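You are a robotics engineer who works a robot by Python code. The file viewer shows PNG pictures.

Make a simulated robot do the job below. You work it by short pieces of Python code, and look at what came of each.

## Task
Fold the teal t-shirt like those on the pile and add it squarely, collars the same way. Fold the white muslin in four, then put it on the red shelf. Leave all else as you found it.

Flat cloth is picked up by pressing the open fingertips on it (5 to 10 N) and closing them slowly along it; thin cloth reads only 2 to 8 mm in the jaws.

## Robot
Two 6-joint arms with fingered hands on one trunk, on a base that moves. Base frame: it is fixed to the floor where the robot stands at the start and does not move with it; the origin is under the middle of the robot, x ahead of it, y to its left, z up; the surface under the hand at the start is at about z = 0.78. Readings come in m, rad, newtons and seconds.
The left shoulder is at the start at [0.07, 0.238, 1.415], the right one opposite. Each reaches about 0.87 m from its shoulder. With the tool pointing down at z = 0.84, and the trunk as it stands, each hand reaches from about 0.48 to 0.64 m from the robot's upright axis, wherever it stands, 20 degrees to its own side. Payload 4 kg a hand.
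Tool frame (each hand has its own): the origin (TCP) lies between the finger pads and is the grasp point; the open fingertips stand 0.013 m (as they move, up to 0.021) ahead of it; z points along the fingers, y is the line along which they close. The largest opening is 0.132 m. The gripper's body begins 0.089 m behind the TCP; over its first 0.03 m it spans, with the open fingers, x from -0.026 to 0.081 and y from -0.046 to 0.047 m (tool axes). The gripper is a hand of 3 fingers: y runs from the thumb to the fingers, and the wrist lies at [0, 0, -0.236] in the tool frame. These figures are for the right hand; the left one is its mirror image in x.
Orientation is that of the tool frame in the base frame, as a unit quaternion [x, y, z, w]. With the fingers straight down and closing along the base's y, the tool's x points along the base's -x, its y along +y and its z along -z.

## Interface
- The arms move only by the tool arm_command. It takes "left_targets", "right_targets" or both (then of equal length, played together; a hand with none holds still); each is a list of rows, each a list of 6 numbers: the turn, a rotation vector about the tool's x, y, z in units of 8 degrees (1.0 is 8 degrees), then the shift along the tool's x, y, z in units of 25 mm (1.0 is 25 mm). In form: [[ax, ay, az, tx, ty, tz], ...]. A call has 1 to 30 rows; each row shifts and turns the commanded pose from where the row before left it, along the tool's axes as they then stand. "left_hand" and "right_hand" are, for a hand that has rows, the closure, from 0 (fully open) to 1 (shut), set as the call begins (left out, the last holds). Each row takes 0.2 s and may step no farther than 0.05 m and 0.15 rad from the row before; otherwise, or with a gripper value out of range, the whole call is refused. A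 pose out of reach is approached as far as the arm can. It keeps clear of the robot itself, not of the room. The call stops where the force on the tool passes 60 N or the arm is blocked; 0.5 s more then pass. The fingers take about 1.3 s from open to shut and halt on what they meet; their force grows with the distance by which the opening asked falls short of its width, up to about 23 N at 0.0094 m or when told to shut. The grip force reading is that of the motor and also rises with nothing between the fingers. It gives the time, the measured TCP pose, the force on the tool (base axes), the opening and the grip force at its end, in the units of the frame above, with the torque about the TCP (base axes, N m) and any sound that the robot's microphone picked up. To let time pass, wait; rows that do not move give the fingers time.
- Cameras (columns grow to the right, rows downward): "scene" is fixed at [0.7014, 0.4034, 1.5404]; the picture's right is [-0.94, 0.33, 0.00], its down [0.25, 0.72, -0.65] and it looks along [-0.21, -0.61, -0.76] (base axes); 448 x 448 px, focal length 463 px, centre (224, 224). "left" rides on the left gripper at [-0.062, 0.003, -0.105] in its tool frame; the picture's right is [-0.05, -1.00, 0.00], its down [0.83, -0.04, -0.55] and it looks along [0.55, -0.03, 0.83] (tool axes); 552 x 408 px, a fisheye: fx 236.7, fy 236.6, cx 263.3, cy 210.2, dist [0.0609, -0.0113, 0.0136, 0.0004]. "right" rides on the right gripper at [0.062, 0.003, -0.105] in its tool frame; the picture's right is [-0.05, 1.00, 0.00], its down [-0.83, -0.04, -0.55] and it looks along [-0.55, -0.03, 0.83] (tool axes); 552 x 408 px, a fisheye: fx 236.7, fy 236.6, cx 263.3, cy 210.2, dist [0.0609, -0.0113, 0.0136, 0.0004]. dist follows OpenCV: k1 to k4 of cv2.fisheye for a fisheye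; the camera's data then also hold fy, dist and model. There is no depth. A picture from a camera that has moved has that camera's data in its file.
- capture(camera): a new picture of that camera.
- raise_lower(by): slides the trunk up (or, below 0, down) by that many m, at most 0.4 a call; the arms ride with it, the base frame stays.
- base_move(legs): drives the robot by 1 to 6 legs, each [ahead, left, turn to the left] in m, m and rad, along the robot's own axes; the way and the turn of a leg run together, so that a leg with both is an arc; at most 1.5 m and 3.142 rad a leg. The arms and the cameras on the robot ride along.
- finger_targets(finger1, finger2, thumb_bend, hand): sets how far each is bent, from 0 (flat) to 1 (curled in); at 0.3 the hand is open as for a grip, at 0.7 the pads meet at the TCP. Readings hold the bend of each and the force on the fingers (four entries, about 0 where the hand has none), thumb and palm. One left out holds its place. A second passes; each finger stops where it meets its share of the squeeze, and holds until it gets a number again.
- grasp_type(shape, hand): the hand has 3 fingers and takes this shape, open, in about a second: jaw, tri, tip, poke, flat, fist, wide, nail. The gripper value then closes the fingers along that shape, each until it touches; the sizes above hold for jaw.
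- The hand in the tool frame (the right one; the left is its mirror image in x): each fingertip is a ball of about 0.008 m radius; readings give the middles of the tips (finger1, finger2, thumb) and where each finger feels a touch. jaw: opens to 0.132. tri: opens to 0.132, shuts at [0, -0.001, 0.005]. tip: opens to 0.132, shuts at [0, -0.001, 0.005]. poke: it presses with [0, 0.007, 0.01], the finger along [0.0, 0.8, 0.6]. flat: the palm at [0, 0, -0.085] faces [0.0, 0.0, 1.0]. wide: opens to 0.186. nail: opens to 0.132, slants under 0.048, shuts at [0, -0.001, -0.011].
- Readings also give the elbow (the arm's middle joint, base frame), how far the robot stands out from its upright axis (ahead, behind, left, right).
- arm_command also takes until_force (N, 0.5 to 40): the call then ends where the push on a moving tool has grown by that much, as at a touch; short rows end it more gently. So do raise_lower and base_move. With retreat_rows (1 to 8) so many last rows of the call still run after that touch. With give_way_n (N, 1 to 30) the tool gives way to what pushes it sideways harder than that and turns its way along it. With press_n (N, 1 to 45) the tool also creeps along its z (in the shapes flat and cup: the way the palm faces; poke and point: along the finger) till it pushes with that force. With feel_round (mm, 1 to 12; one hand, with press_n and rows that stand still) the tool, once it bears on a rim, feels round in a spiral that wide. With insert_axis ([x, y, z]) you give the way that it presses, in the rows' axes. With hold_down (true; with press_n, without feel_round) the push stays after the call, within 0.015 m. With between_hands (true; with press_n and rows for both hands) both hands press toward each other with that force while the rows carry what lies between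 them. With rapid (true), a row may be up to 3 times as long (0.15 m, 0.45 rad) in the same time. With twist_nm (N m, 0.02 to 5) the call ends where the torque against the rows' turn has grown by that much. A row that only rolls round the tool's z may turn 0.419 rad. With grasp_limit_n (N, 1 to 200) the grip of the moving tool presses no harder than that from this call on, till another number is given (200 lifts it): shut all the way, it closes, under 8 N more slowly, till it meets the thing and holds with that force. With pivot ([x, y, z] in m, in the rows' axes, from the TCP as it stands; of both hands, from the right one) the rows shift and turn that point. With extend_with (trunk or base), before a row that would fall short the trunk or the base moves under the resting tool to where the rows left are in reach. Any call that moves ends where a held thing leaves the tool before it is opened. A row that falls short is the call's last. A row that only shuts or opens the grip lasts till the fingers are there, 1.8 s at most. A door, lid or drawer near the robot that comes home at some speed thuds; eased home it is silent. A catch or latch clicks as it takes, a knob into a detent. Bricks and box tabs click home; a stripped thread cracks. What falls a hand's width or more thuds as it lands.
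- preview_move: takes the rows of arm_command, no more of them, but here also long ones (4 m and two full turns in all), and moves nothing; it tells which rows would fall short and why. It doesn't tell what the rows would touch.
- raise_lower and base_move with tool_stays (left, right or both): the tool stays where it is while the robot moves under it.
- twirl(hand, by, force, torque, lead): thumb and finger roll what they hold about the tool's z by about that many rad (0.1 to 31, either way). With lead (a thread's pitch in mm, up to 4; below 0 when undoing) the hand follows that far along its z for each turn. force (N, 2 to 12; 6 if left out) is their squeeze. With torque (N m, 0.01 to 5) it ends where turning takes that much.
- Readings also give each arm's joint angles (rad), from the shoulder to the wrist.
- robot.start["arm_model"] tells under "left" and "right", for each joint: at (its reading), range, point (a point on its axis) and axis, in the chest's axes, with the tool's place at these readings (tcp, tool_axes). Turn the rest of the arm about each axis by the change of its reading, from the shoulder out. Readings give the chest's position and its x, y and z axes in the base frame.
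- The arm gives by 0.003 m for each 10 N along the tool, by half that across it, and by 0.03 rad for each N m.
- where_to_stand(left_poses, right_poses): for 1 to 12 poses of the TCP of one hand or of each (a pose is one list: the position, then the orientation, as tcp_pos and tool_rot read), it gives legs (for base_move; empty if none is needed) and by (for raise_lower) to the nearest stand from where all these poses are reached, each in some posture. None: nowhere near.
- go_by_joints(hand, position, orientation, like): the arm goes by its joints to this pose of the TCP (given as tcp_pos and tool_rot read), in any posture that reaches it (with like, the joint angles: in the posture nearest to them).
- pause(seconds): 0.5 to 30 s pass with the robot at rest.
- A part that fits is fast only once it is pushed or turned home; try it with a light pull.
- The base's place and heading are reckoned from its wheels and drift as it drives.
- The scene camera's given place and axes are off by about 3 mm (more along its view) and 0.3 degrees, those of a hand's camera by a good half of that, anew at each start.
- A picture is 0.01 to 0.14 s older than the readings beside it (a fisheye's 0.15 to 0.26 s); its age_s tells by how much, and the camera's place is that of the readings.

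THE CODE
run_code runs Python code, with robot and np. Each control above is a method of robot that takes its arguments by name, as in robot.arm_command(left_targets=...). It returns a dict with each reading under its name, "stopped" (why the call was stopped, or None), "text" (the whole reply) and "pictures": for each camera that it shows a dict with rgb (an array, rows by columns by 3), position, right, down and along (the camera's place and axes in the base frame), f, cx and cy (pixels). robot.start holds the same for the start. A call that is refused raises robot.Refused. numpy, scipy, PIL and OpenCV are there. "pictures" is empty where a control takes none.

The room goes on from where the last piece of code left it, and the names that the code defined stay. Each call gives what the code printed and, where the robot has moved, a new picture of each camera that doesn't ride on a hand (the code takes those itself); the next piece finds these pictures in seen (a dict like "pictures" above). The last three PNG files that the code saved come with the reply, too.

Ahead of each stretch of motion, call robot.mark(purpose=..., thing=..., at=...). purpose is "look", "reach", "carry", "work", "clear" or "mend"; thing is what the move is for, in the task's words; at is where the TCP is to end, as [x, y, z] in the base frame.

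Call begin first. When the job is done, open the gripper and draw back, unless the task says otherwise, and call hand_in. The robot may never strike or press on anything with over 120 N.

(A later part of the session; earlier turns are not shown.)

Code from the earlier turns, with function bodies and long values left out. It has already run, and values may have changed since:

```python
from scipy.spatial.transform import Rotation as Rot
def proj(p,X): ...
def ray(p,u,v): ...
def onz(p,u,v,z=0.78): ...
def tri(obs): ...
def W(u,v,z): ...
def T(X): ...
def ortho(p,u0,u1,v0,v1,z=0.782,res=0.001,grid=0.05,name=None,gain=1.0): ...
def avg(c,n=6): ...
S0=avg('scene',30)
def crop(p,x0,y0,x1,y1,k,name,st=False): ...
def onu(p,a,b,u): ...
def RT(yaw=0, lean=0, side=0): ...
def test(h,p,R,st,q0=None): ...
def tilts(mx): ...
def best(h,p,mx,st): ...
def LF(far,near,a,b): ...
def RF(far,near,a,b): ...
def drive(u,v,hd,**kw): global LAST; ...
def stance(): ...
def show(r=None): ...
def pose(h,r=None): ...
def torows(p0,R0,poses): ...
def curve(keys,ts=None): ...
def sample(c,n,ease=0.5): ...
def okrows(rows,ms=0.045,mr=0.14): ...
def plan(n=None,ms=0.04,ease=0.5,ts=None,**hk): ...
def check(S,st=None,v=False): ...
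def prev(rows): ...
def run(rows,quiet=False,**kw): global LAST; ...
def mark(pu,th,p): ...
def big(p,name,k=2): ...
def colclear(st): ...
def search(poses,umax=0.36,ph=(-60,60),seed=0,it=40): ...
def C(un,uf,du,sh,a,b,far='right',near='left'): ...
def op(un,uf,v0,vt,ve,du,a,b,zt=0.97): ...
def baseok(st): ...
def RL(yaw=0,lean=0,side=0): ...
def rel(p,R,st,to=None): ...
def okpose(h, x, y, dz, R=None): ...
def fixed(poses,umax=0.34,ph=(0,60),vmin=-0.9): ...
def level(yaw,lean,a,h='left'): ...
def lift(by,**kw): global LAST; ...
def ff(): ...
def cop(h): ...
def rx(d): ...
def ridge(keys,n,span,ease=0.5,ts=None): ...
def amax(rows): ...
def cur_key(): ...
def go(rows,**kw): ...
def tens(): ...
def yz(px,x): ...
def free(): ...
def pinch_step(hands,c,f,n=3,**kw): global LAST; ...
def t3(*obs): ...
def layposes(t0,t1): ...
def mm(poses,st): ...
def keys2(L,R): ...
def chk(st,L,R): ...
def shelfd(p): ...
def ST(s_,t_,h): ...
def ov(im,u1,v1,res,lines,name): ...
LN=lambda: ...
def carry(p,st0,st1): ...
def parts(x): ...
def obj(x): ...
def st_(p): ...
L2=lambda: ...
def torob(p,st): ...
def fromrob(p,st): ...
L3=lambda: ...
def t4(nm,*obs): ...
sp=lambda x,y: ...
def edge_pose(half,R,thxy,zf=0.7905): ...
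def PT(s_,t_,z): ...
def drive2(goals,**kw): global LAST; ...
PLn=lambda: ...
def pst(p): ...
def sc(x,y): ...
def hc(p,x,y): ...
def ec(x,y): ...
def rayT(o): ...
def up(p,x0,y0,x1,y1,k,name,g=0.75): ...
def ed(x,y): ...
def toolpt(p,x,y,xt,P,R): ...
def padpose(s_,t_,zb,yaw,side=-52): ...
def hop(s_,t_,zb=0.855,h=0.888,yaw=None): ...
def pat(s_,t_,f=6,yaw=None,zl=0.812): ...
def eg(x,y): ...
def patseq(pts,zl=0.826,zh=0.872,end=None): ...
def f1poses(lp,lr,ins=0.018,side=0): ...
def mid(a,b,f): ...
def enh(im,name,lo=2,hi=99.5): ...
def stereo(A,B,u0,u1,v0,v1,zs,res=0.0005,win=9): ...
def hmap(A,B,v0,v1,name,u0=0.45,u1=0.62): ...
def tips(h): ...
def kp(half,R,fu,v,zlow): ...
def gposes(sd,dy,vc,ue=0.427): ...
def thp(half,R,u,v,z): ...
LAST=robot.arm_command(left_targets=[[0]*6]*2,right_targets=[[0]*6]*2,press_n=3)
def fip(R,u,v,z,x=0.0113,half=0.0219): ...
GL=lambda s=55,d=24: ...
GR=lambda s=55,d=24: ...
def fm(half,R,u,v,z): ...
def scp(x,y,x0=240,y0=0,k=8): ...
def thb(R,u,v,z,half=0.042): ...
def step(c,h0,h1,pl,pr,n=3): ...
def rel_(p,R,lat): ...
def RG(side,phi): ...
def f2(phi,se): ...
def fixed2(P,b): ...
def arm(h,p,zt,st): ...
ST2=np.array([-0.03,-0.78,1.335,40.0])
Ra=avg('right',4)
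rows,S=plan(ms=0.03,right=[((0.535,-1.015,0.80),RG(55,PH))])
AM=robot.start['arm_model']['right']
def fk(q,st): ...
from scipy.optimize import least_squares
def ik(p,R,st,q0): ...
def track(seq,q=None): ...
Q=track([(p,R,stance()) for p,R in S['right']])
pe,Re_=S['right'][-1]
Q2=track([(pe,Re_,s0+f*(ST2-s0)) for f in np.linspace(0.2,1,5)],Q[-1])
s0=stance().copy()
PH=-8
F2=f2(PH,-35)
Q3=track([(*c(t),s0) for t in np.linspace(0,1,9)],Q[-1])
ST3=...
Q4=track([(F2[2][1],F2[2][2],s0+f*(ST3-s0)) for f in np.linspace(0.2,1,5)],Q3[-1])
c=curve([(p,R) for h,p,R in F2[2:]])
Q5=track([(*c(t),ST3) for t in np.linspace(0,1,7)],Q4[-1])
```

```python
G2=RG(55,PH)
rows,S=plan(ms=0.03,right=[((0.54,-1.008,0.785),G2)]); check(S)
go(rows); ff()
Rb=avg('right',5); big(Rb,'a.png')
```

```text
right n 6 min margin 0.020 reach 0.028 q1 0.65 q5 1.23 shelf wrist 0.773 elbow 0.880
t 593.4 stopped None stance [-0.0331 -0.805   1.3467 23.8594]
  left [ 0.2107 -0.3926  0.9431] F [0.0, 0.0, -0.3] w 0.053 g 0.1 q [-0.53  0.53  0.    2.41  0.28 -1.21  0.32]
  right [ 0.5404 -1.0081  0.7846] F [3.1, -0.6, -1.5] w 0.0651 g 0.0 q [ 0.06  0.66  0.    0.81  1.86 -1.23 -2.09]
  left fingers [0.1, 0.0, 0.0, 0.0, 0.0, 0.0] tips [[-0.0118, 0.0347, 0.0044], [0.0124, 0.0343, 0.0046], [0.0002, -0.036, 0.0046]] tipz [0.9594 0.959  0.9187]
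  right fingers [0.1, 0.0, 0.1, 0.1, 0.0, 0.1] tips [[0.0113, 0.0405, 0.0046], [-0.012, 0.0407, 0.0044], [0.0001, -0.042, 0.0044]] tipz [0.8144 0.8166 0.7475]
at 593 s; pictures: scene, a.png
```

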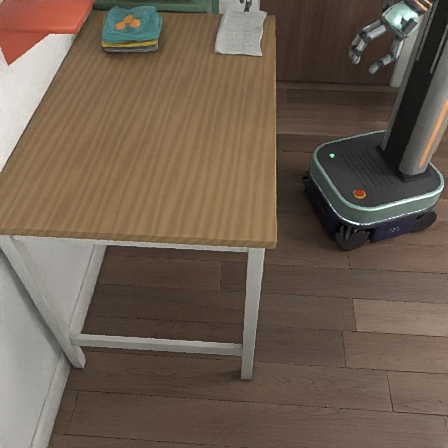

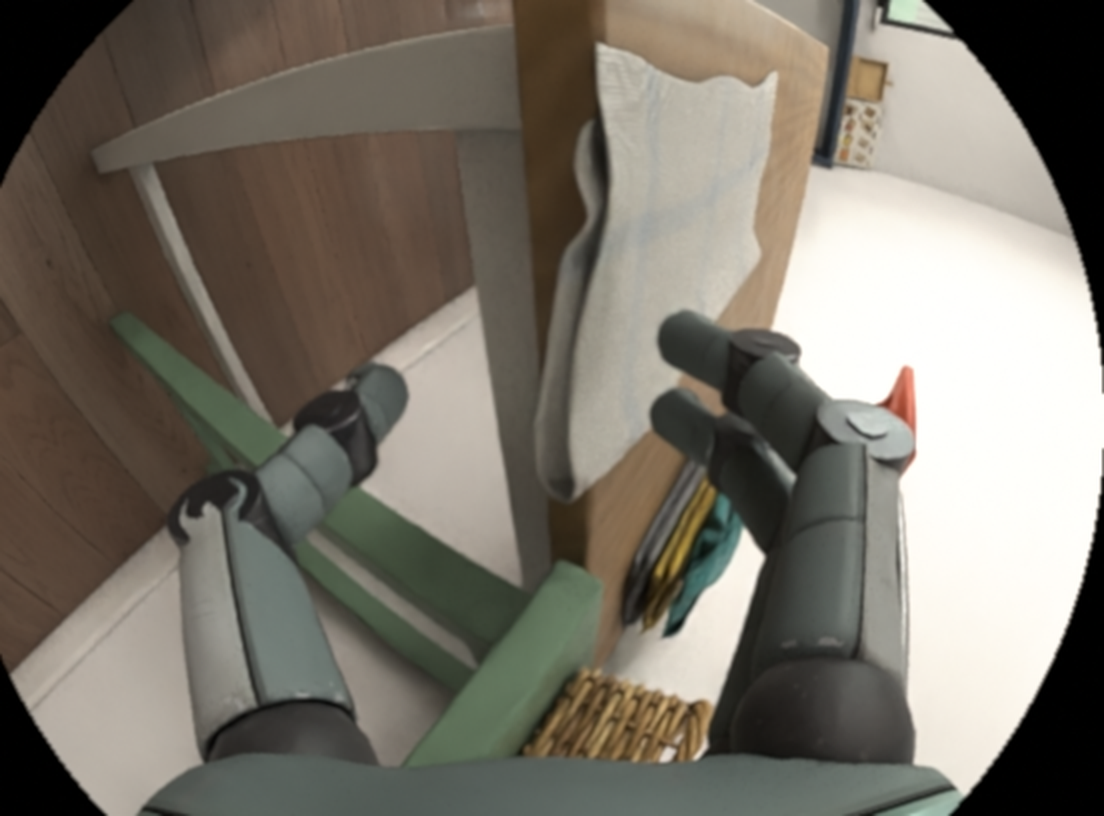

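```python
print('top near corner'); t3(hc(Ra,397,178),hc(Rb,596,42))
print('bottom near corner'); t3(hc(Ra,423,226),hc(Rb,585,122))
print('crease end'); t3(hc(Ra,559,366),hc(Rb,568,499))
print('far-left crease'); t3(hc(Ra,731,52),hc(Rb,761,252))
for xy in ((515,10),(527,200),(552,545)): print('table lower edge',T(onz(*hc(Rb,*xy),z=0.755)))
for xy in ((606,15),(586,520),(586,560)): print('table top edge',T(onz(*hc(Rb,*xy),z=0.78)))
for nm,xy in (('bottom edge',(562,260)),('bottom edge',(545,350)),('top edge',(590,280)),('top edge',(573,370))):
    c,d=rayT(hc(Rb,*xy)); print(nm,[np.round(c+d*(v-c[1])/d[1],3).tolist() for v in (-0.975,-0.982,-0.989)])
```

```text
top near corner
[ 0.4579 -0.9755  0.7863] [0.0004 0.0004]
bottom near corner
[ 0.4767 -0.9825  0.7874] [0.001 0.001]
crease end
[ 0.6101 -0.9816  0.7818] [0.0009 0.0009]
far-left crease
[ 0.6006 -0.6906  0.7979] [0.0015 0.0015]
table lower edge [ 0.4468 -0.9626  0.755 ]
table lower edge [ 0.504  -0.9617  0.755 ]
table lower edge [ 0.7047 -0.9519  0.755 ]
table top edge [ 0.4496 -0.9579  0.78  ]
table top edge [ 0.6527 -0.9594  0.78  ]
table top edge [ 0.6958 -0.9553  0.78  ]
bottom edge [[0.516, -0.975, 0.775], [0.513, -0.982, 0.78], [0.509, -0.989, 0.784]]
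bottom edge [[0.549, -0.975, 0.769], [0.544, -0.982, 0.773], [0.538, -0.989, 0.778]]
top edge [[0.52, -0.975, 0.785], [0.516, -0.982, 0.788], [0.513, -0.989, 0.792]]
top edge [[0.553, -0.975, 0.779], [0.548, -0.982, 0.783], [0.542, -0.989, 0.787]]
at 593 s; pictures: none, as the robot has not moved
```

```python
Sr=[thb(G2,*p) for p in ((0.541,-1.015,0.748),(0.541,-0.995,0.749),(0.541,-0.978,0.751),(0.541,-0.9705,0.756),(0.541,-0.9705,0.765),(0.541,-0.9705,0.773),(0.541,-0.9705,0.779))]
rows={'right':torows(*pose('right'),Sr)}; check({'right':Sr})
mark('reach','white muslin',Sr[-1][0])
go(rows); ff()
Rc=avg('right',3); big(Rc,'a.png')
```

```text
right n 7 min margin 0.024 reach 0.032 q1 0.59 q5 1.21 shelf wrist 0.718 elbow 0.880
t 595.1 stopped None stance [-0.0331 -0.805   1.3467 23.8594]
  left [ 0.2104 -0.3926  0.9432] F [0.2, -0.2, -0.3] w 0.053 g 0.0 q [-0.53  0.53  0.    2.41  0.28 -1.21  0.32]
  right [ 0.5399 -0.9488  0.815 ] F [3.3, -0.2, -1.9] w 0.0651 g 0.2 q [-0.05  0.65  0.    1.15  1.76 -1.1  -1.82]
  left fingers [0.0, 0.0, 0.0, 0.0, 0.0, 0.0] tips [[-0.0118, 0.0347, 0.0044], [0.0124, 0.0343, 0.0046], [0.0002, -0.036, 0.0046]] tipz [0.9595 0.9592 0.9187]
  right fingers [0.0, 0.0, 0.0, 0.0, 0.1, 0.0] tips [[0.0113, 0.0405, 0.0046], [-0.012, 0.0407, 0.0044], [0.0001, -0.042, 0.0044]] tipz [0.8445 0.8466 0.7782]
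at 595 s; pictures: scene, a.png
```

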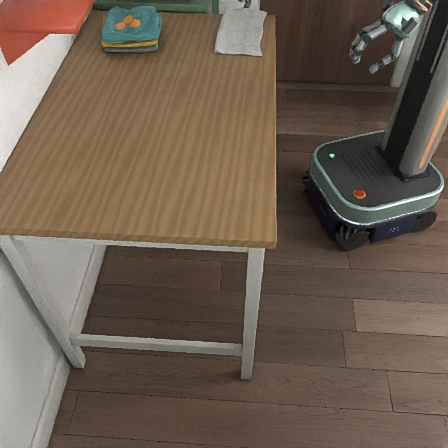

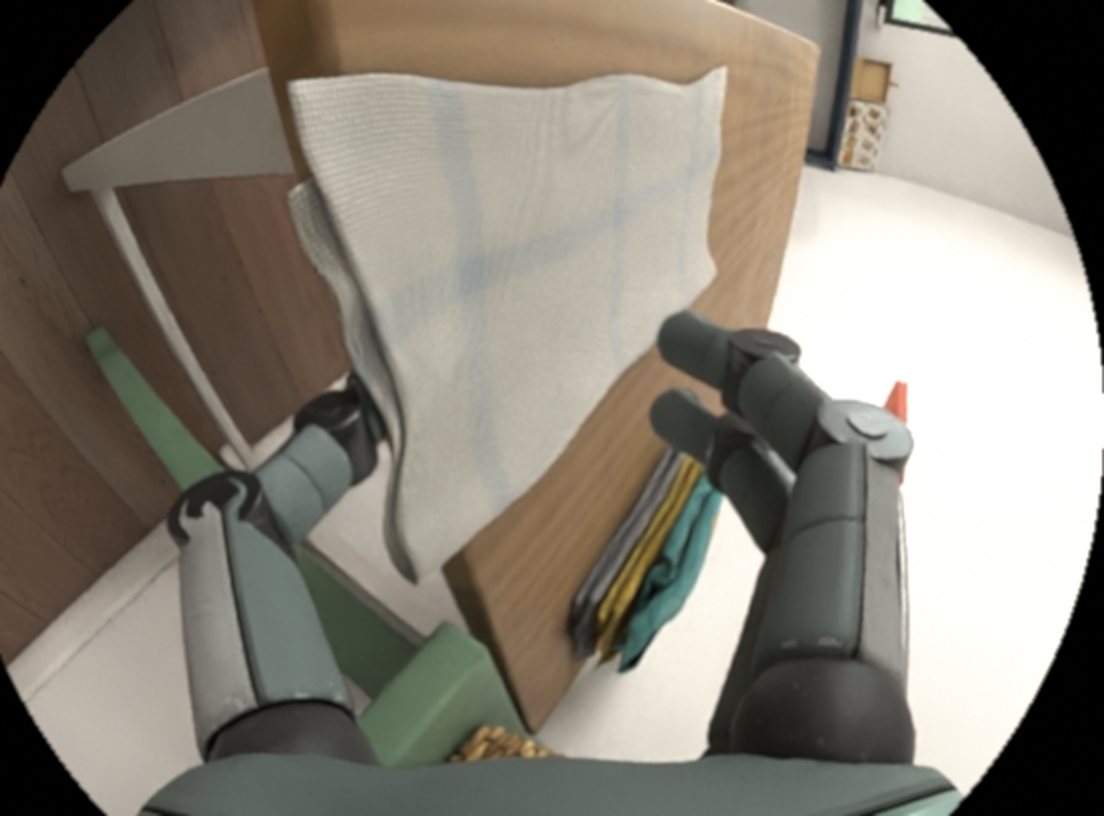

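```python
def closeon(R,p,dz=0.004):
    for c,h0,h1,n,z in ((0.7,0.042,0.028,3,0),(0.85,0.028,0.017,3,dz/2),(1.0,0.017,0.007,3,dz)):
        Sr=[thb(R,p[0],p[1],p[2]+z,half=h0+(h1-h0)*f) for f in np.linspace(0,1,n+1)[1:]]
        if c==1.0: Sr+=[Sr[-1]]*2
        go({'right':torows(*pose('right'),Sr)},right_hand=c,quiet=True)
    show(); ff()
mark('work','white muslin',(0.541,-0.967,0.792))
closeon(G2,(0.541,-0.9705,0.780))
Rc=avg('right',3); big(Rc,'a.png'); crop(Rc,170,110,350,260,6,'b.png')
```

```text
t 599.0 stopped None stance [-0.0331 -0.805   1.3467 23.8594]
  left [ 0.2104 -0.3925  0.9432] F [0.0, -0.4, -0.2] w 0.053 g 0.1 q [-0.53  0.53  0.    2.41  0.28 -1.21  0.32]
  right [ 0.5401 -0.9697  0.792 ] F [3.1, -0.1, -0.6] w 0.0 g 13.8 q [ 0.01  0.63  0.    0.98  1.8  -1.15 -1.96]
  left fingers [0.0, 0.0, 0.0, 0.0, 0.1, 0.0] tips [[-0.0118, 0.0347, 0.0044], [0.0124, 0.0343, 0.0046], [0.0002, -0.036, 0.0046]] tipz [0.9595 0.9592 0.9187]
  right fingers [0.0, 0.1, 0.0, 0.1, 0.1, 0.1] tips [[0.0115, 0.0056, 0.0069], [-0.0119, 0.0057, 0.0063], [0.0005, -0.0104, 0.0059]] tipz [0.7918 0.7941 0.7801]
at 599 s; pictures: scene, a.png, b.png
```

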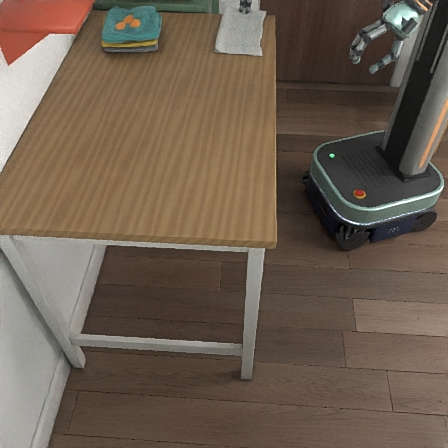

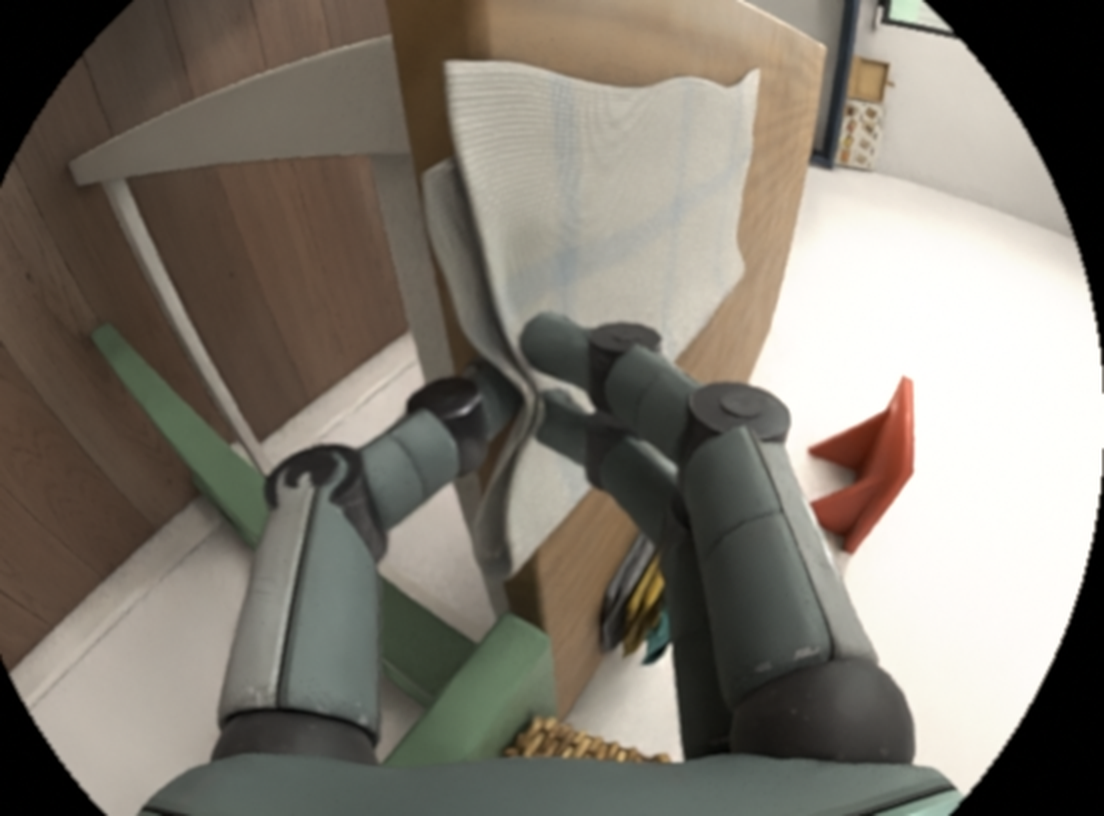

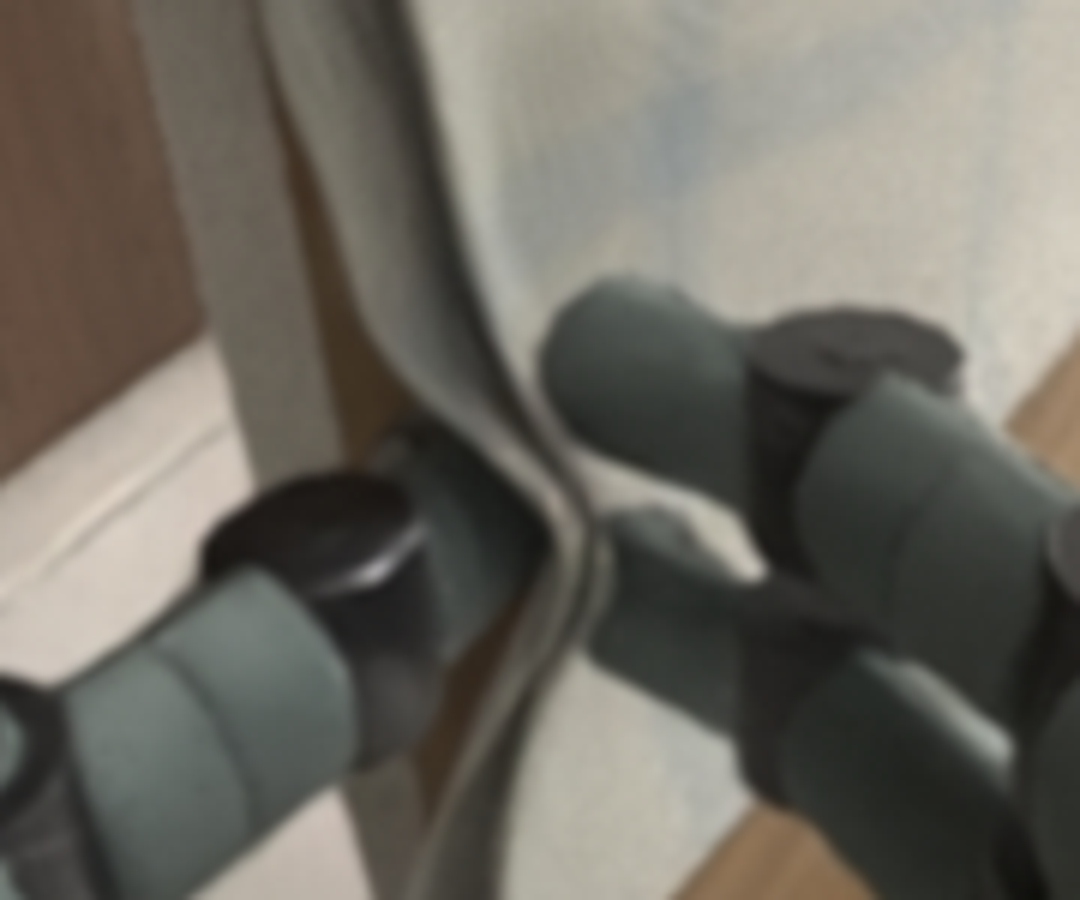

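```python
print(ST3,S0,PH)
show()
psc=avg('scene',3)
pr=avg('right',3)
big(psc,'sc.png'); big(pr,'r.png')
```

```text
[-0.0496 -0.54    1.3469 22.8186] {'position': array([0.7014, 0.4034, 1.5404]), 'right': array([-0.9436,  0.3312,  0.    ]), 'down': array([ 0.2522,  0.7186, -0.6481]), 'along': array([-0.2146, -0.6115, -0.7616]), 'f': 462.7, 'cx': 224.0, 'cy': 224.0, 'age_s': 0.1, 'rgb': array([[[172, 164, 158],
        [166, 152, 141],
        [179, 156, 142],
        ...,
        [103,  95,  78],
        [166, 156, 152],
        [152, 135, 144]],

       [[173, 159, 154],
        [180, 159, 148],
        [148, 115, 101],
        ...,
        [152, 148, 126],
        [176, 174, 162],
        [174, 170, 165]],

       [[157, 136, 128],
        [151, 121, 110],
        [132,  90,  77],
        ...,
        [157, 155, 134],
        [148, 151, 137],
        [157, 161, 152]],

       ...,

       [[148, 147, 148],
        [150, 149, 148],
        [147, 147, 145],
        ...,
        [127, 112, 104],
        [134, 119, 112],
        [136, 122, 114]],

       [[165, 159, 167],
        [158, 154, 157],
        [154, 153, 153],
        ...,
        [122, 109, 102],
        [129, 116, 109],
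        [134, 122, 113]],

       [[161, 150, 165],
        [169, 162, 169],
        [156, 153, 156],
        ...,
        [111,  99,  92],
        [125, 113, 106],
        [138, 127, 118]]], shape=(448, 448, 3), dtype=uint8)} -8
t 599.0 stopped None stance [-0.0331 -0.805   1.3467 23.8594]
  left [ 0.2104 -0.3925  0.9432] F [0.0, -0.4, -0.2] w 0.053 g 0.1 q [-0.53  0.53  0.    2.41  0.28 -1.21  0.32]
  right [ 0.5401 -0.9697  0.792 ] F [3.1, -0.1, -0.6] w 0.0 g 13.8 q [ 0.01  0.63  0.    0.98  1.8  -1.15 -1.96]
at 599 s; pictures: sc.png, r.png
```

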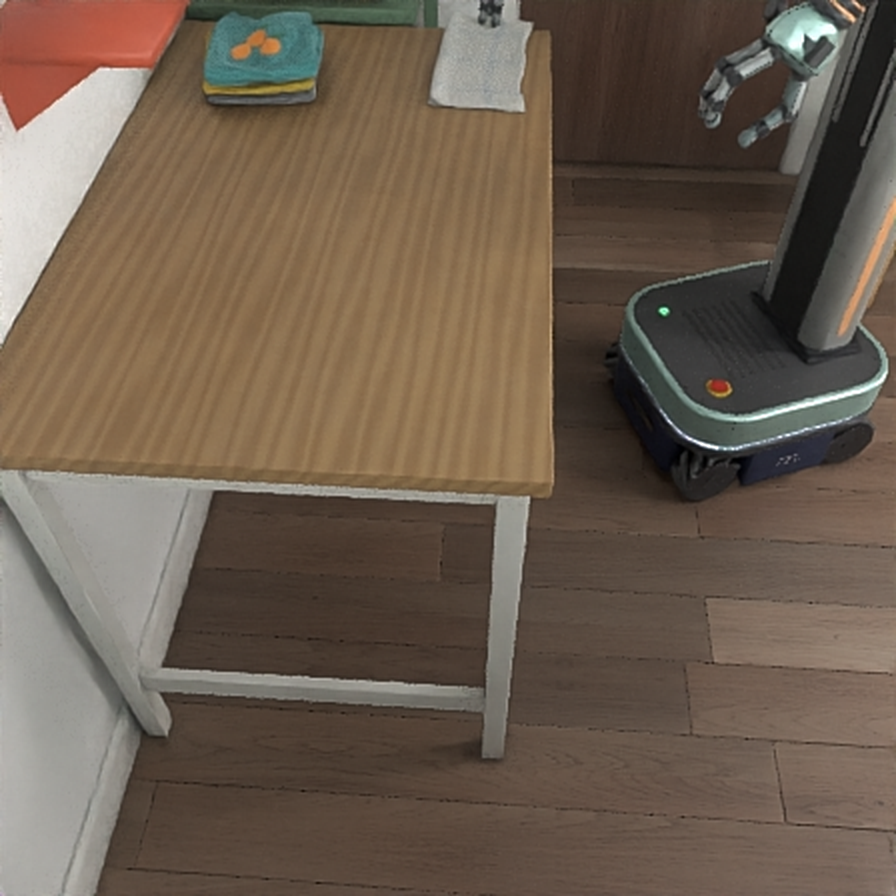

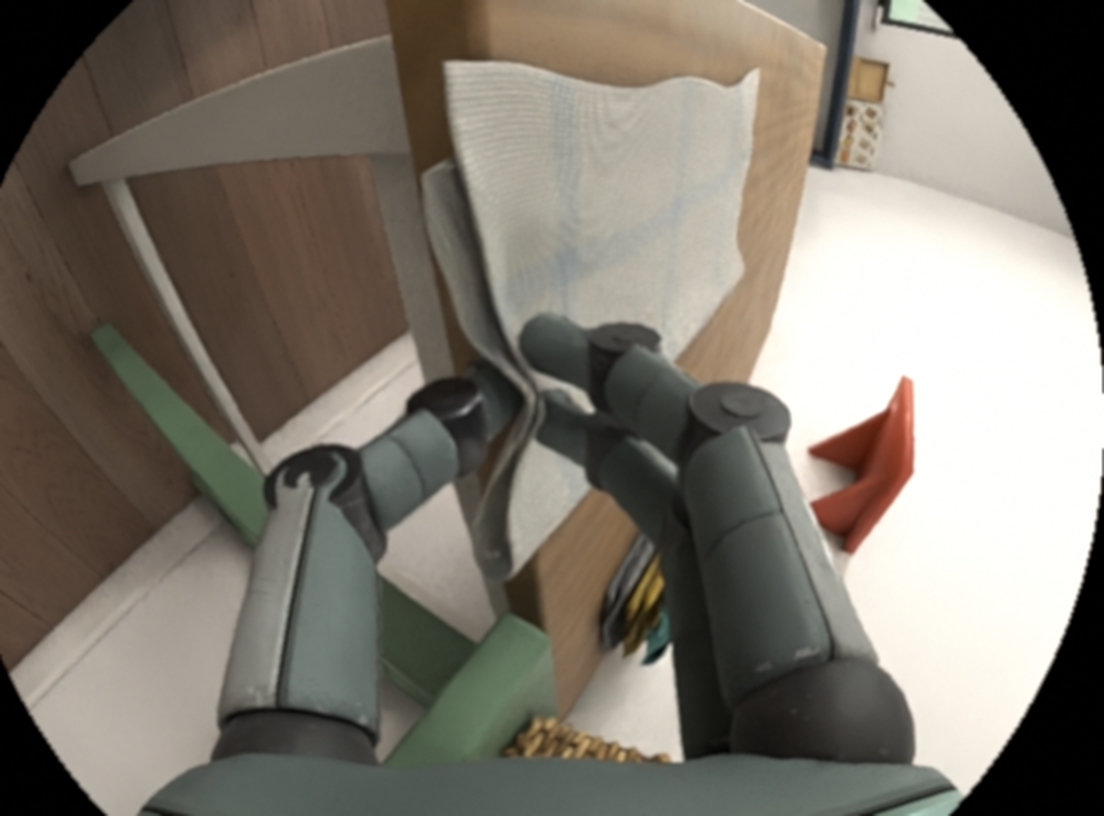

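```python
K=[((0.541,-0.950,0.838),RG(45,PH)),((0.543,-0.902,0.886),RG(28,PH)),((0.544,-0.84,0.905),RG(10,PH))]
rows,S=plan(ms=0.02,right=K)
print(len(rows['right']))
print(np.round(track([(p,R,stance()) for p,R in S['right']])[::3],2))
mark('work','white muslin',K[-1][0])
go(rows); ff()
psc=avg('scene',3); pr=avg('right',3); pl=avg('left',3)
crop(psc,190,0,290,80,10,'sc.png'); big(pr,'r.png'); big(pl,'l.png')
```

```text
12
[[-0.02  0.64  0.    1.07  1.75 -1.12 -1.87]
 [-0.1   0.71  0.    1.46  1.44 -1.07 -1.43]
 [-0.    0.59  0.    1.71  0.96 -1.33 -1.07]
 [ 0.15  0.31  0.    1.76  0.5  -1.66 -1.04]]
t 602.2 stopped None stance [-0.0331 -0.805   1.3467 23.8594]
  left [ 0.2103 -0.3922  0.9431] F [0.0, -0.4, -0.1] w 0.053 g 0.1 q [-0.53  0.53  0.    2.42  0.28 -1.21  0.32]
  right [ 0.544  -0.8391  0.9041] F [2.2, -0.5, -0.6] w 0.0 g 14.3 q [ 0.2   0.17  0.    1.76  0.27 -1.76 -1.08]
  left fingers [0.1, 0.0, 0.0, 0.0, 0.0, 0.1] tips [[-0.0118, 0.0347, 0.0044], [0.0124, 0.0343, 0.0046], [0.0002, -0.036, 0.0046]] tipz [0.9594 0.9591 0.9186]
  right fingers [0.0, 0.0, 0.1, 0.0, 0.0, 0.1] tips [[0.0122, 0.0033, 0.0069], [-0.0119, 0.004, 0.007], [-0.0002, -0.0078, 0.0055]] tipz [0.8963 0.8995 0.8975]
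at 604 s; pictures: scene, sc.png, r.png, l.png
```

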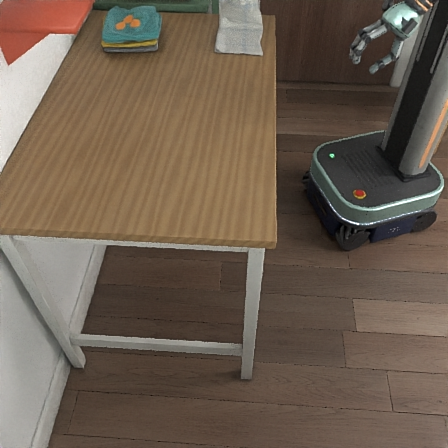

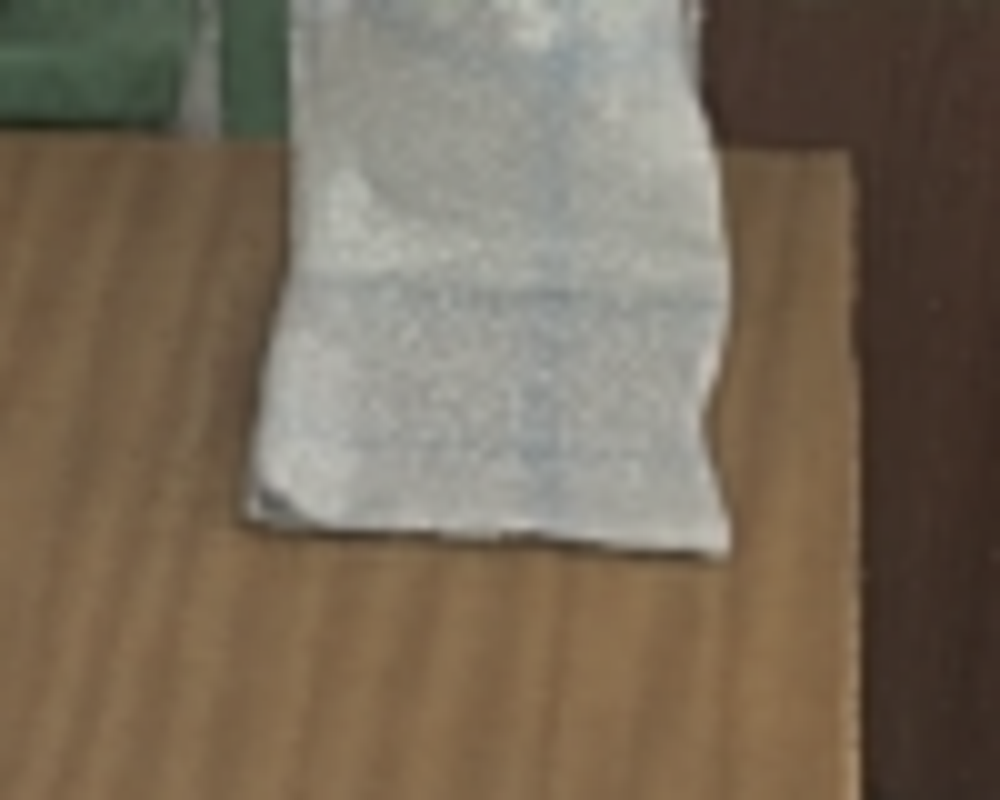

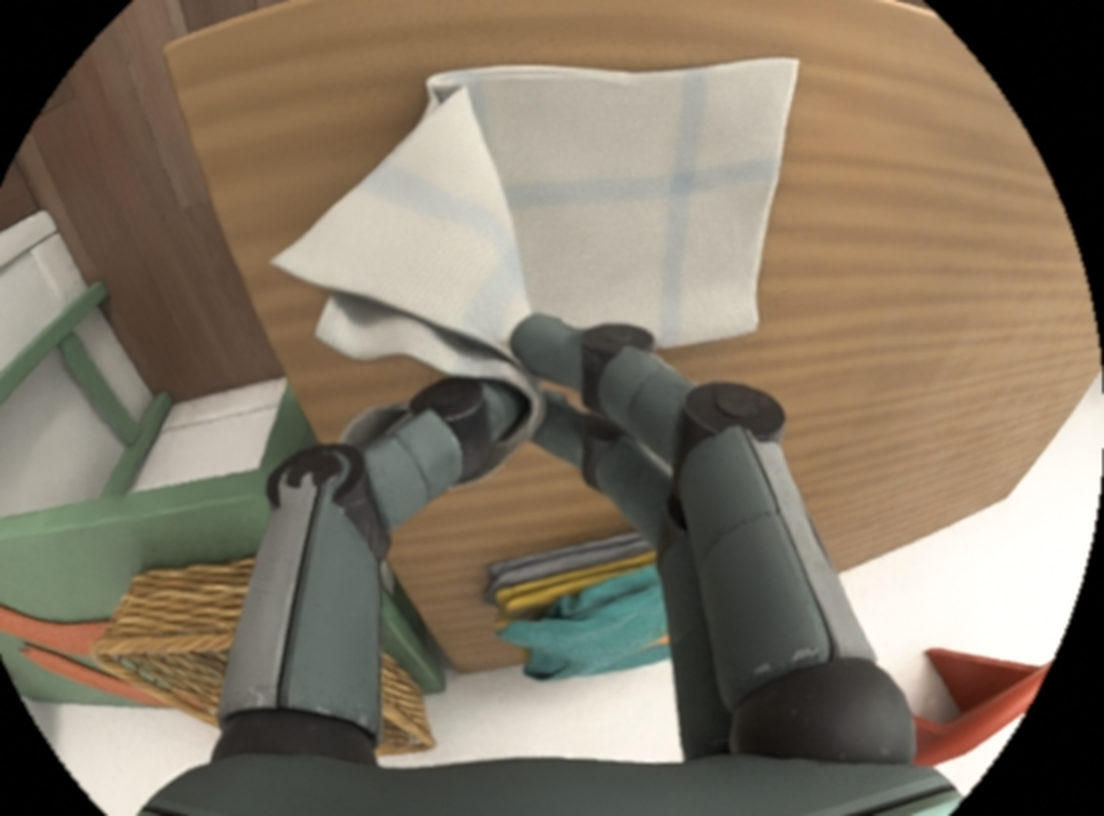

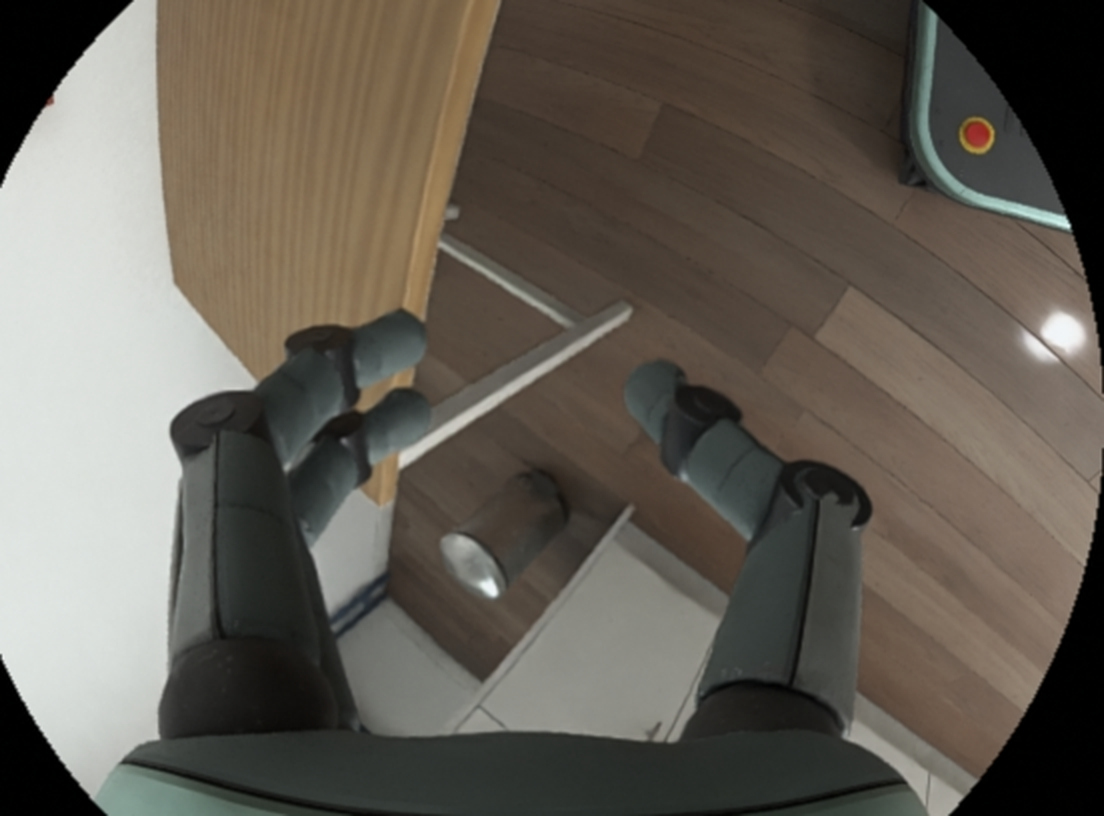

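```python
for nm,xy in dict(nearL=(798,60),midL=(778,180),farL=(756,328),far=(670,347),near1=(640,72),near2=(480,66),crease=(428,80)).items():
    print(nm,np.round(T(onz(*hc(pr,*xy),0.784)),4))
pr_apex=pr
p0,R0=pose('right')
st0=stance()
for ST in ([-0.04,-0.55,1.3467,23],[-0.03,-0.56,1.3467,23],[-0.02,-0.55,1.3467,25]):
    ST=np.array(ST,float)
    seq=[(p0,R0,st0+(ST-st0)*f) for f in np.linspace(0,1,6)]
    K=[((0.543,-0.78,0.89),RG(-5,PH)),((0.541,-0.725,0.85),RG(-22,PH)),((0.541,-0.695,0.812),RG(-35,PH))]
    c=curve([(p0,R0)]+[(np.array(p),R) for p,R in K])
    seq+=[(*c(t),ST) for t in np.linspace(0,1,6)[1:]]
    seq+=[(np.array((0.541,-0.65,0.83)),RG(-35,PH),ST)]
    print(ST);print(np.round(track(seq),2))
print(robot.start['arm_model']['right'][1] if isinstance(robot.start['arm_model']['right'],list) else [ (j['range']) for j in robot.start['arm_model']['right']['joints']])
```

```text
nearL [ 0.4572 -0.681   0.784 ]
midL [ 0.5198 -0.6832  0.784 ]
farL [ 0.6126 -0.6771  0.784 ]
far [ 0.6191 -0.7364  0.784 ]
near1 [ 0.47   -0.7645  0.784 ]
near2 [ 0.4654 -0.8331  0.784 ]
crease [ 0.4688 -0.8546  0.784 ]
[-0.04   -0.55    1.3467 23.    ]
[[ 0.22  0.17  0.    1.73  0.27 -1.75 -1.08]
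 [ 0.16  0.34  0.    1.77  0.44 -1.72 -1.05]
 [ 0.09  0.53  0.    1.78  0.62 -1.64 -1.02]
 [ 0.01  0.72  0.    1.77  0.8  -1.53 -1.01]
 [-0.08  0.9   0.    1.73  0.97 -1.39 -1.03]
 [-0.19  1.08  0.    1.67  1.15 -1.23 -1.09]
 [-0.03  0.8   0.    1.74  0.74 -1.54 -1.05]
 [ 0.08  0.52  0.    1.73  0.34 -1.73 -1.14]
 [ 0.15  0.27  0.    1.64 -0.06 -1.77 -1.24]
 [ 0.21  0.09  0.    1.47 -0.39 -1.71 -1.27]
 [ 0.29 -0.03  0.    1.23 -0.64 -1.63 -1.21]
 [ 0.35 -0.12  0.    1.2  -0.72 -1.67 -1.2 ]]
[-0.03   -0.56    1.3467 23.    ]
[[ 0.22  0.17  0.    1.73  0.27 -1.75 -1.08]
 [ 0.15  0.34  0.    1.78  0.44 -1.72 -1.05]
 [ 0.08  0.52  0.    1.8   0.61 -1.65 -1.02]
 [-0.    0.7   0.    1.8   0.79 -1.54 -1.  ]
 [-0.1   0.9   0.    1.77  0.96 -1.39 -1.  ]
 [-0.22  1.09  0.    1.72  1.14 -1.22 -1.04]
 [-0.05  0.78  0.    1.78  0.72 -1.55 -1.02]
 [ 0.06  0.49  0.    1.77  0.31 -1.75 -1.13]
 [ 0.13  0.24  0.    1.67 -0.1  -1.78 -1.24]
 [ 0.19  0.06  0.    1.5  -0.42 -1.72 -1.27]
 [ 0.27 -0.06  0.    1.26 -0.67 -1.64 -1.2 ]
 [ 0.33 -0.15  0.    1.22 -0.75 -1.68 -1.19]]
[-0.02   -0.55    1.3467 25.    ]
[[ 0.22  0.17  0.    1.73  0.27 -1.75 -1.08]
 [ 0.14  0.36  0.    1.79  0.46 -1.72 -1.03]
 [ 0.04  0.57  0.    1.82  0.66 -1.62 -0.98]
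 [-0.08  0.8   0.    1.83  0.86 -1.47 -0.94]
 [-0.24  1.05  0.    1.81  1.07 -1.25 -0.93]
 [-0.52  1.4   0.    1.76  1.36 -0.89 -0.94]
 [-0.19  0.96  0.    1.83  0.86 -1.42 -0.91]
 [-0.04  0.61  0.    1.83  0.43 -1.71 -1.03]
 [ 0.05  0.33  0.    1.74 -0.   -1.79 -1.17]
 [ 0.12  0.12  0.    1.58 -0.35 -1.75 -1.24]
 [ 0.19 -0.01  0.    1.36 -0.62 -1.67 -1.2 ]
 [ 0.26 -0.1   0.    1.33 -0.71 -1.71 -1.2 ]]
Traceback (most recent call last):
  File "code260", line 14, in <module>
    print(robot.start['arm_model']['right'][1] if isinstance(robot.start['arm_model']['right'],list) else [ (j['range']) for j in robot.start['arm_model']['right']['joints']])
                                                                                                                                  ~~~~~~~~~~~~~~~~~~~~~~~~~~~~~~~~~^^^^^^^^^^
KeyError: 'joints'
at 604 s; pictures: none, as the robot has not moved
```

```python
am=robot.start['arm_model']['right']
print({k:(v['range'] if isinstance(v,dict) and 'range' in v else '') for k,v in am.items()})
def seqf(ST,sd=-35):
    K=[((0.543,-0.95,0.90),RG(15,PH)),((0.543,-1.07,0.895),RG(25,PH)),((0.543,-0.99,0.925),RG(10,PH)),((0.543,-0.92,0.89),RG(-8,PH)),((0.541,-0.875,0.85),RG(sd*0.7,PH)),((0.541,-0.85,0.812),RG(sd,PH)),((0.541,-0.80,0.835),RG(sd,PH)),((0.541,-0.90,0.92),RG(10,PH)),((0.541,-1.03,0.86),RG(50,PH)),((0.54,-0.97,0.792),G2)]
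    return [(np.array(p),R,ST) for p,R in K]
for ST in (st0,np.array([-0.033,-0.74,1.3467,23.86]),np.array([-0.033,-0.70,1.3467,23.86])):
    print(ST); print(np.round(track(seqf(ST)),2))
```

```text
{'at': '', 'range': '', 'point': '', 'axis': '', 'slides': '', 'tcp': '', 'tool_axes': ''}
[-0.0331 -0.805   1.3467 23.8594]
[[ 0.01  0.65  0.    1.79  0.81 -1.49 -1.  ]
 [-0.34  1.17  0.    1.59  1.57 -0.96 -1.29]
 [-0.02  0.8   0.    1.84  0.87 -1.52 -0.94]
 [ 0.19  0.2   0.    1.72  0.01 -1.84 -1.19]
 [ 0.3  -0.11  0.    1.4  -0.55 -1.73 -1.23]
 [ 0.42 -0.19  0.    1.01 -0.78 -1.63 -1.07]
 [ 0.52 -0.27  0.    0.9  -0.82 -1.67 -1.02]
 [ 0.14  0.41  0.    1.83  0.52 -1.74 -1.01]
 [-0.17  0.88  0.    1.23  1.93 -1.1  -1.8 ]
 [ 0.03  0.62  0.    0.94  1.78 -1.16 -1.97]]
[-0.033  -0.74    1.3467 23.86  ]
[[-0.13  0.91  0.    1.75  1.05 -1.3  -1.01]
 [-1.01  1.8   0.    1.46  2.85 -0.52 -2.08]
 [-0.91  2.04  0.    1.8   1.81 -0.37 -0.84]
 [-1.2   2.72  0.    1.77  1.58 -0.29 -0.03]
 [-1.42  3.09  0.    1.52  1.99 -0.5  -0.12]
 [-1.64  3.23  0.    1.21  2.16 -0.76 -0.23]
 [-1.6   3.32  0.    1.16  2.3  -0.83 -0.3 ]
 [-1.06  2.46  0.    1.84  1.87 -0.12 -0.51]
 [-1.77  2.2   0.    1.03  1.07  1.2   0.26]
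 [-2.14  2.45  0.    0.73  1.45  1.34  0.29]]
[-0.033  -0.7     1.3467 23.86  ]
[[-0.23  1.07  0.    1.71  1.21 -1.16 -1.05]
 [-0.56  1.39  0.    1.35  2.08 -0.85 -1.73]
 [-0.78  1.81  0.    1.75  1.73 -0.55 -0.97]
 [-1.18  2.57  0.    1.78  1.47 -0.33 -0.07]
 [-1.41  2.99  0.    1.58  1.81 -0.49 -0.05]
 [-1.62  3.15  0.    1.29  2.04 -0.7  -0.17]
 [-1.57  3.25  0.    1.27  2.19 -0.76 -0.24]
 [-1.01  2.28  0.    1.83  1.85 -0.21 -0.65]
 [-1.9   2.19  0.    0.86  4.25 -1.33 -2.84]
 [-2.31  2.42  0.    0.49  4.65 -1.44 -2.75]]
at 604 s; pictures: none, as the robot has not moved
```

```python
print(np.round(am['range'],2))
def prevseq(P):
    p,R=pose('right'); rows=torows(p,R,[(np.array(a,float),b) for a,b in P])
    print(robot.preview_move(right_targets=rows)['text'][:700])
s=seqf(st0)
prevseq([(p,R) for p,R,_ in s[:7]])
prevseq([(p,R) for p,R,_ in s])
```

```text
[[-1.15  2.97]
 [-0.4   2.57]
 [ 0.    0.  ]
 [ 0.03  2.51]
 [-2.86  2.86]
 [-2.01  2.01]
 [-3.    3.  ]]
right hand would fall short: row 6, 7 (row 6: the arm would meet the robot's body; short by 0.016 m and 0.07 rad; the last pose is in reach with the trunk moved by 0.05 m; with extend_with the robot looks for a place from which the rows are in reach)
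right fingertips at the last pose, as now bent (base frame): [[0.175, -0.945, 0.827], [0.198, -0.953, 0.828], [0.183, -0.957, 0.835]]
right hand would fall short: row 6, 7, 8 (row 6: the arm would meet the robot's body; short by 0.016 m and 0.07 rad; another posture of the arm reaches the last pose; with extend_with the robot looks for a place from which the rows are in reach)
right fingertips at the last pose, as now bent (base frame): [[0.112, -1.092, 0.789], [0.134, -1.103, 0.792], [0.12, -1.105, 0.782]]
at 607 s; pictures: scene
```

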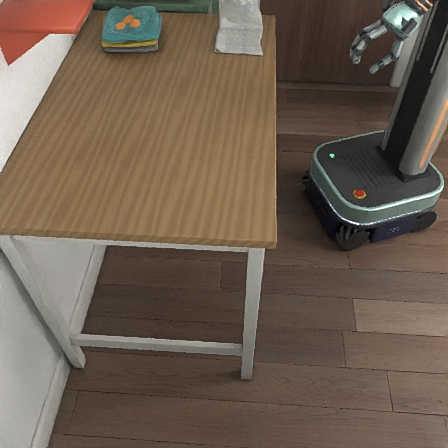

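```python
K=[((0.543,-0.95,0.90),RG(15,PH)),((0.542,-1.055,0.895),RG(22,PH))]
rows,S=plan(ms=0.02,right=K)
print(len(rows['right']))
print(np.round(track([(p,R,stance()) for p,R in S['right']])[::3],2))
mark('work','white muslin',K[-1][0])
go(rows); ff()
psc=avg('scene',3); pr=avg('right',3)
crop(psc,190,0,290,80,10,'sc.png'); big(pr,'r.png')
```

```text
14
[[ 0.2   0.21  0.    1.74  0.31 -1.74 -1.07]
 [ 0.13  0.38  0.    1.78  0.52 -1.67 -1.03]
 [ 0.01  0.64  0.    1.79  0.8  -1.5  -1.  ]
 [-0.13  0.9   0.    1.74  1.1  -1.26 -1.03]
 [-0.26  1.08  0.    1.67  1.35 -1.07 -1.14]]
t 610.8 stopped None stance [-0.0331 -0.805   1.3467 23.8594]
  left [ 0.2105 -0.3929  0.9433] F [0.1, -0.3, 0.1] w 0.053 g 0.2 q [-0.53  0.53  0.    2.41  0.28 -1.21  0.32]
  right [ 0.5427 -1.0553  0.8939] F [2.6, -0.3, -1.4] w 0.0 g 13.7 q [-0.32  1.14  0.    1.66  1.43 -1.   -1.17]
  left fingers [0.0, 0.0, 0.1, 0.1, 0.0, 0.0] tips [[-0.0118, 0.0347, 0.0044], [0.0124, 0.0343, 0.0046], [0.0002, -0.036, 0.0046]] tipz [0.9596 0.9593 0.9188]
  right fingers [0.0, 0.1, 0.0, 0.1, 0.0, 0.0] tips [[0.0122, 0.0033, 0.0069], [-0.0119, 0.004, 0.007], [-0.0002, -0.0078, 0.0055]] tipz [0.8873 0.8905 0.8859]
at 611 s; pictures: scene, sc.png, r.png
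```

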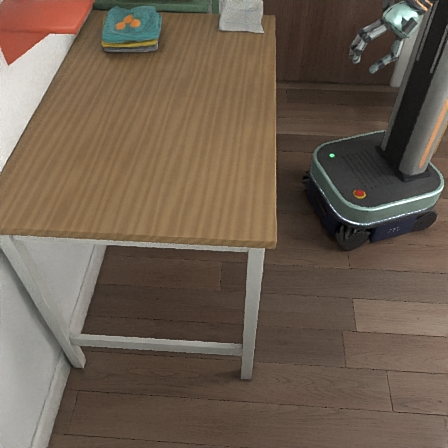

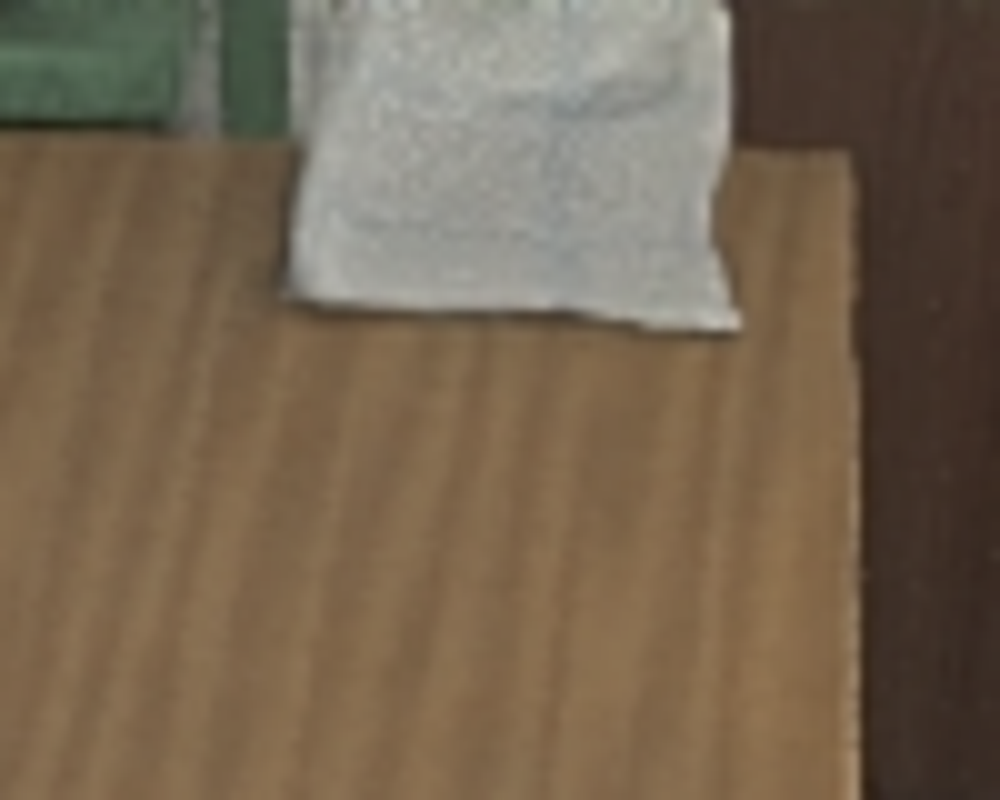

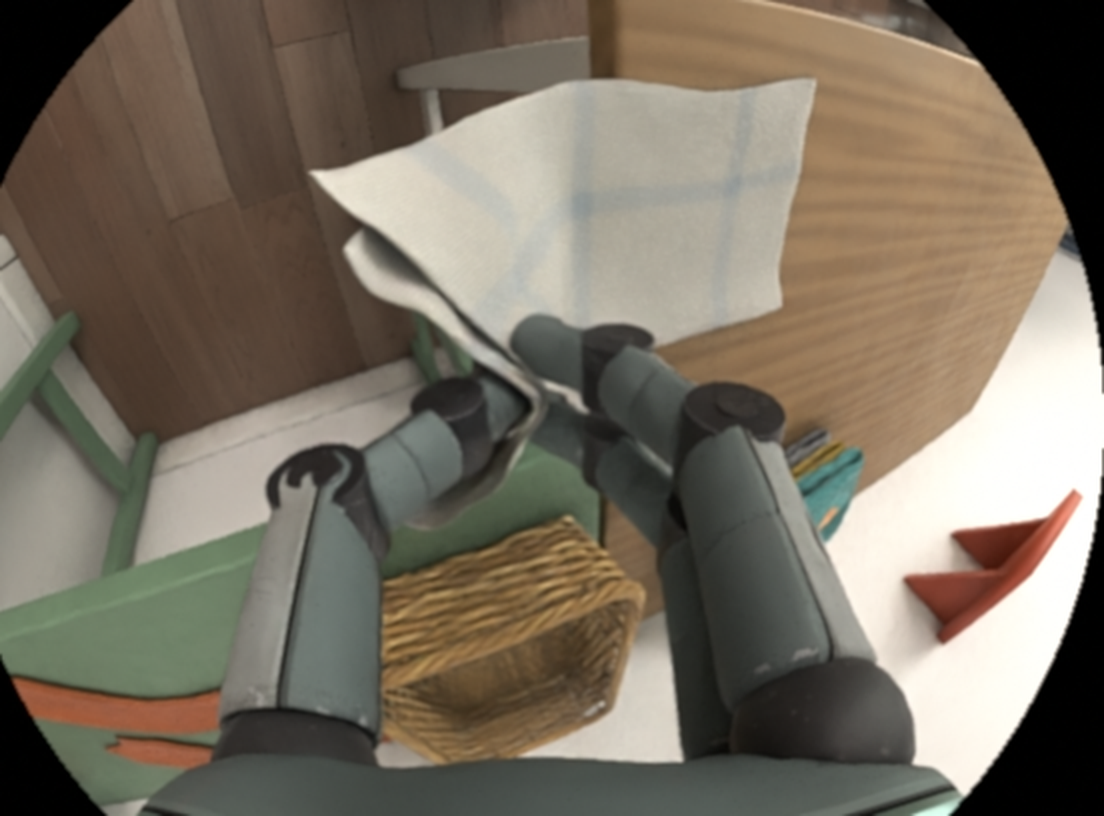

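```python
for nm,xy in dict(nearL=(816,80),midL=(798,178),farL=(781,304),far=(680,340),near1=(700,90),stripeN=(585,82),stripeM=(582,205),stripeF=(580,300),s2=(733,187)).items():
    print(nm,np.round(T(onz(*hc(pr,*xy),0.784)),4))
for nm,xy in dict(corner=(617,20),e2=(618,70),e3=(604,500),e4=(606,560)).items():
    print(nm,np.round(T(onz(*hc(pr,*xy),0.78)),4))
for nm,xy in dict(nearL=(738,325),farL=(292,298),mid=(520,312),tab=(520,143)).items():
    print('sc',nm,np.round(T(onz(*scp(*xy,190,0,10),0.782 if nm!='tab' else 0.78)),4))
ortho(pr,0.42,0.68,-1.02,-0.76,0.784,0.0003,0.02,'o.png')
```

```text
nearL [ 0.4623 -0.8234  0.784 ]
midL [ 0.5239 -0.8257  0.784 ]
farL [ 0.6175 -0.8135  0.784 ]
far [ 0.6255 -0.9083  0.784 ]
near1 [ 0.4753 -0.9144  0.784 ]
stripeN [ 0.4726 -0.9793  0.784 ]
stripeM [ 0.5298 -0.9812  0.784 ]
stripeF [ 0.5811 -0.982   0.784 ]
s2 [ 0.5281 -0.8834  0.784 ]
corner [ 0.4445 -0.9606  0.78  ]
e2 [ 0.4673 -0.96    0.78  ]
e3 [ 0.7664 -0.9534  0.78  ]
e4 [ 0.8654 -0.9432  0.78  ]
sc nearL [ 0.4522 -0.844   0.782 ]
sc farL [ 0.6016 -0.8529  0.782 ]
sc mid [ 0.525  -0.8482  0.782 ]
sc tab [ 0.5298 -0.9732  0.78  ]
at 611 s; pictures: o.png
```

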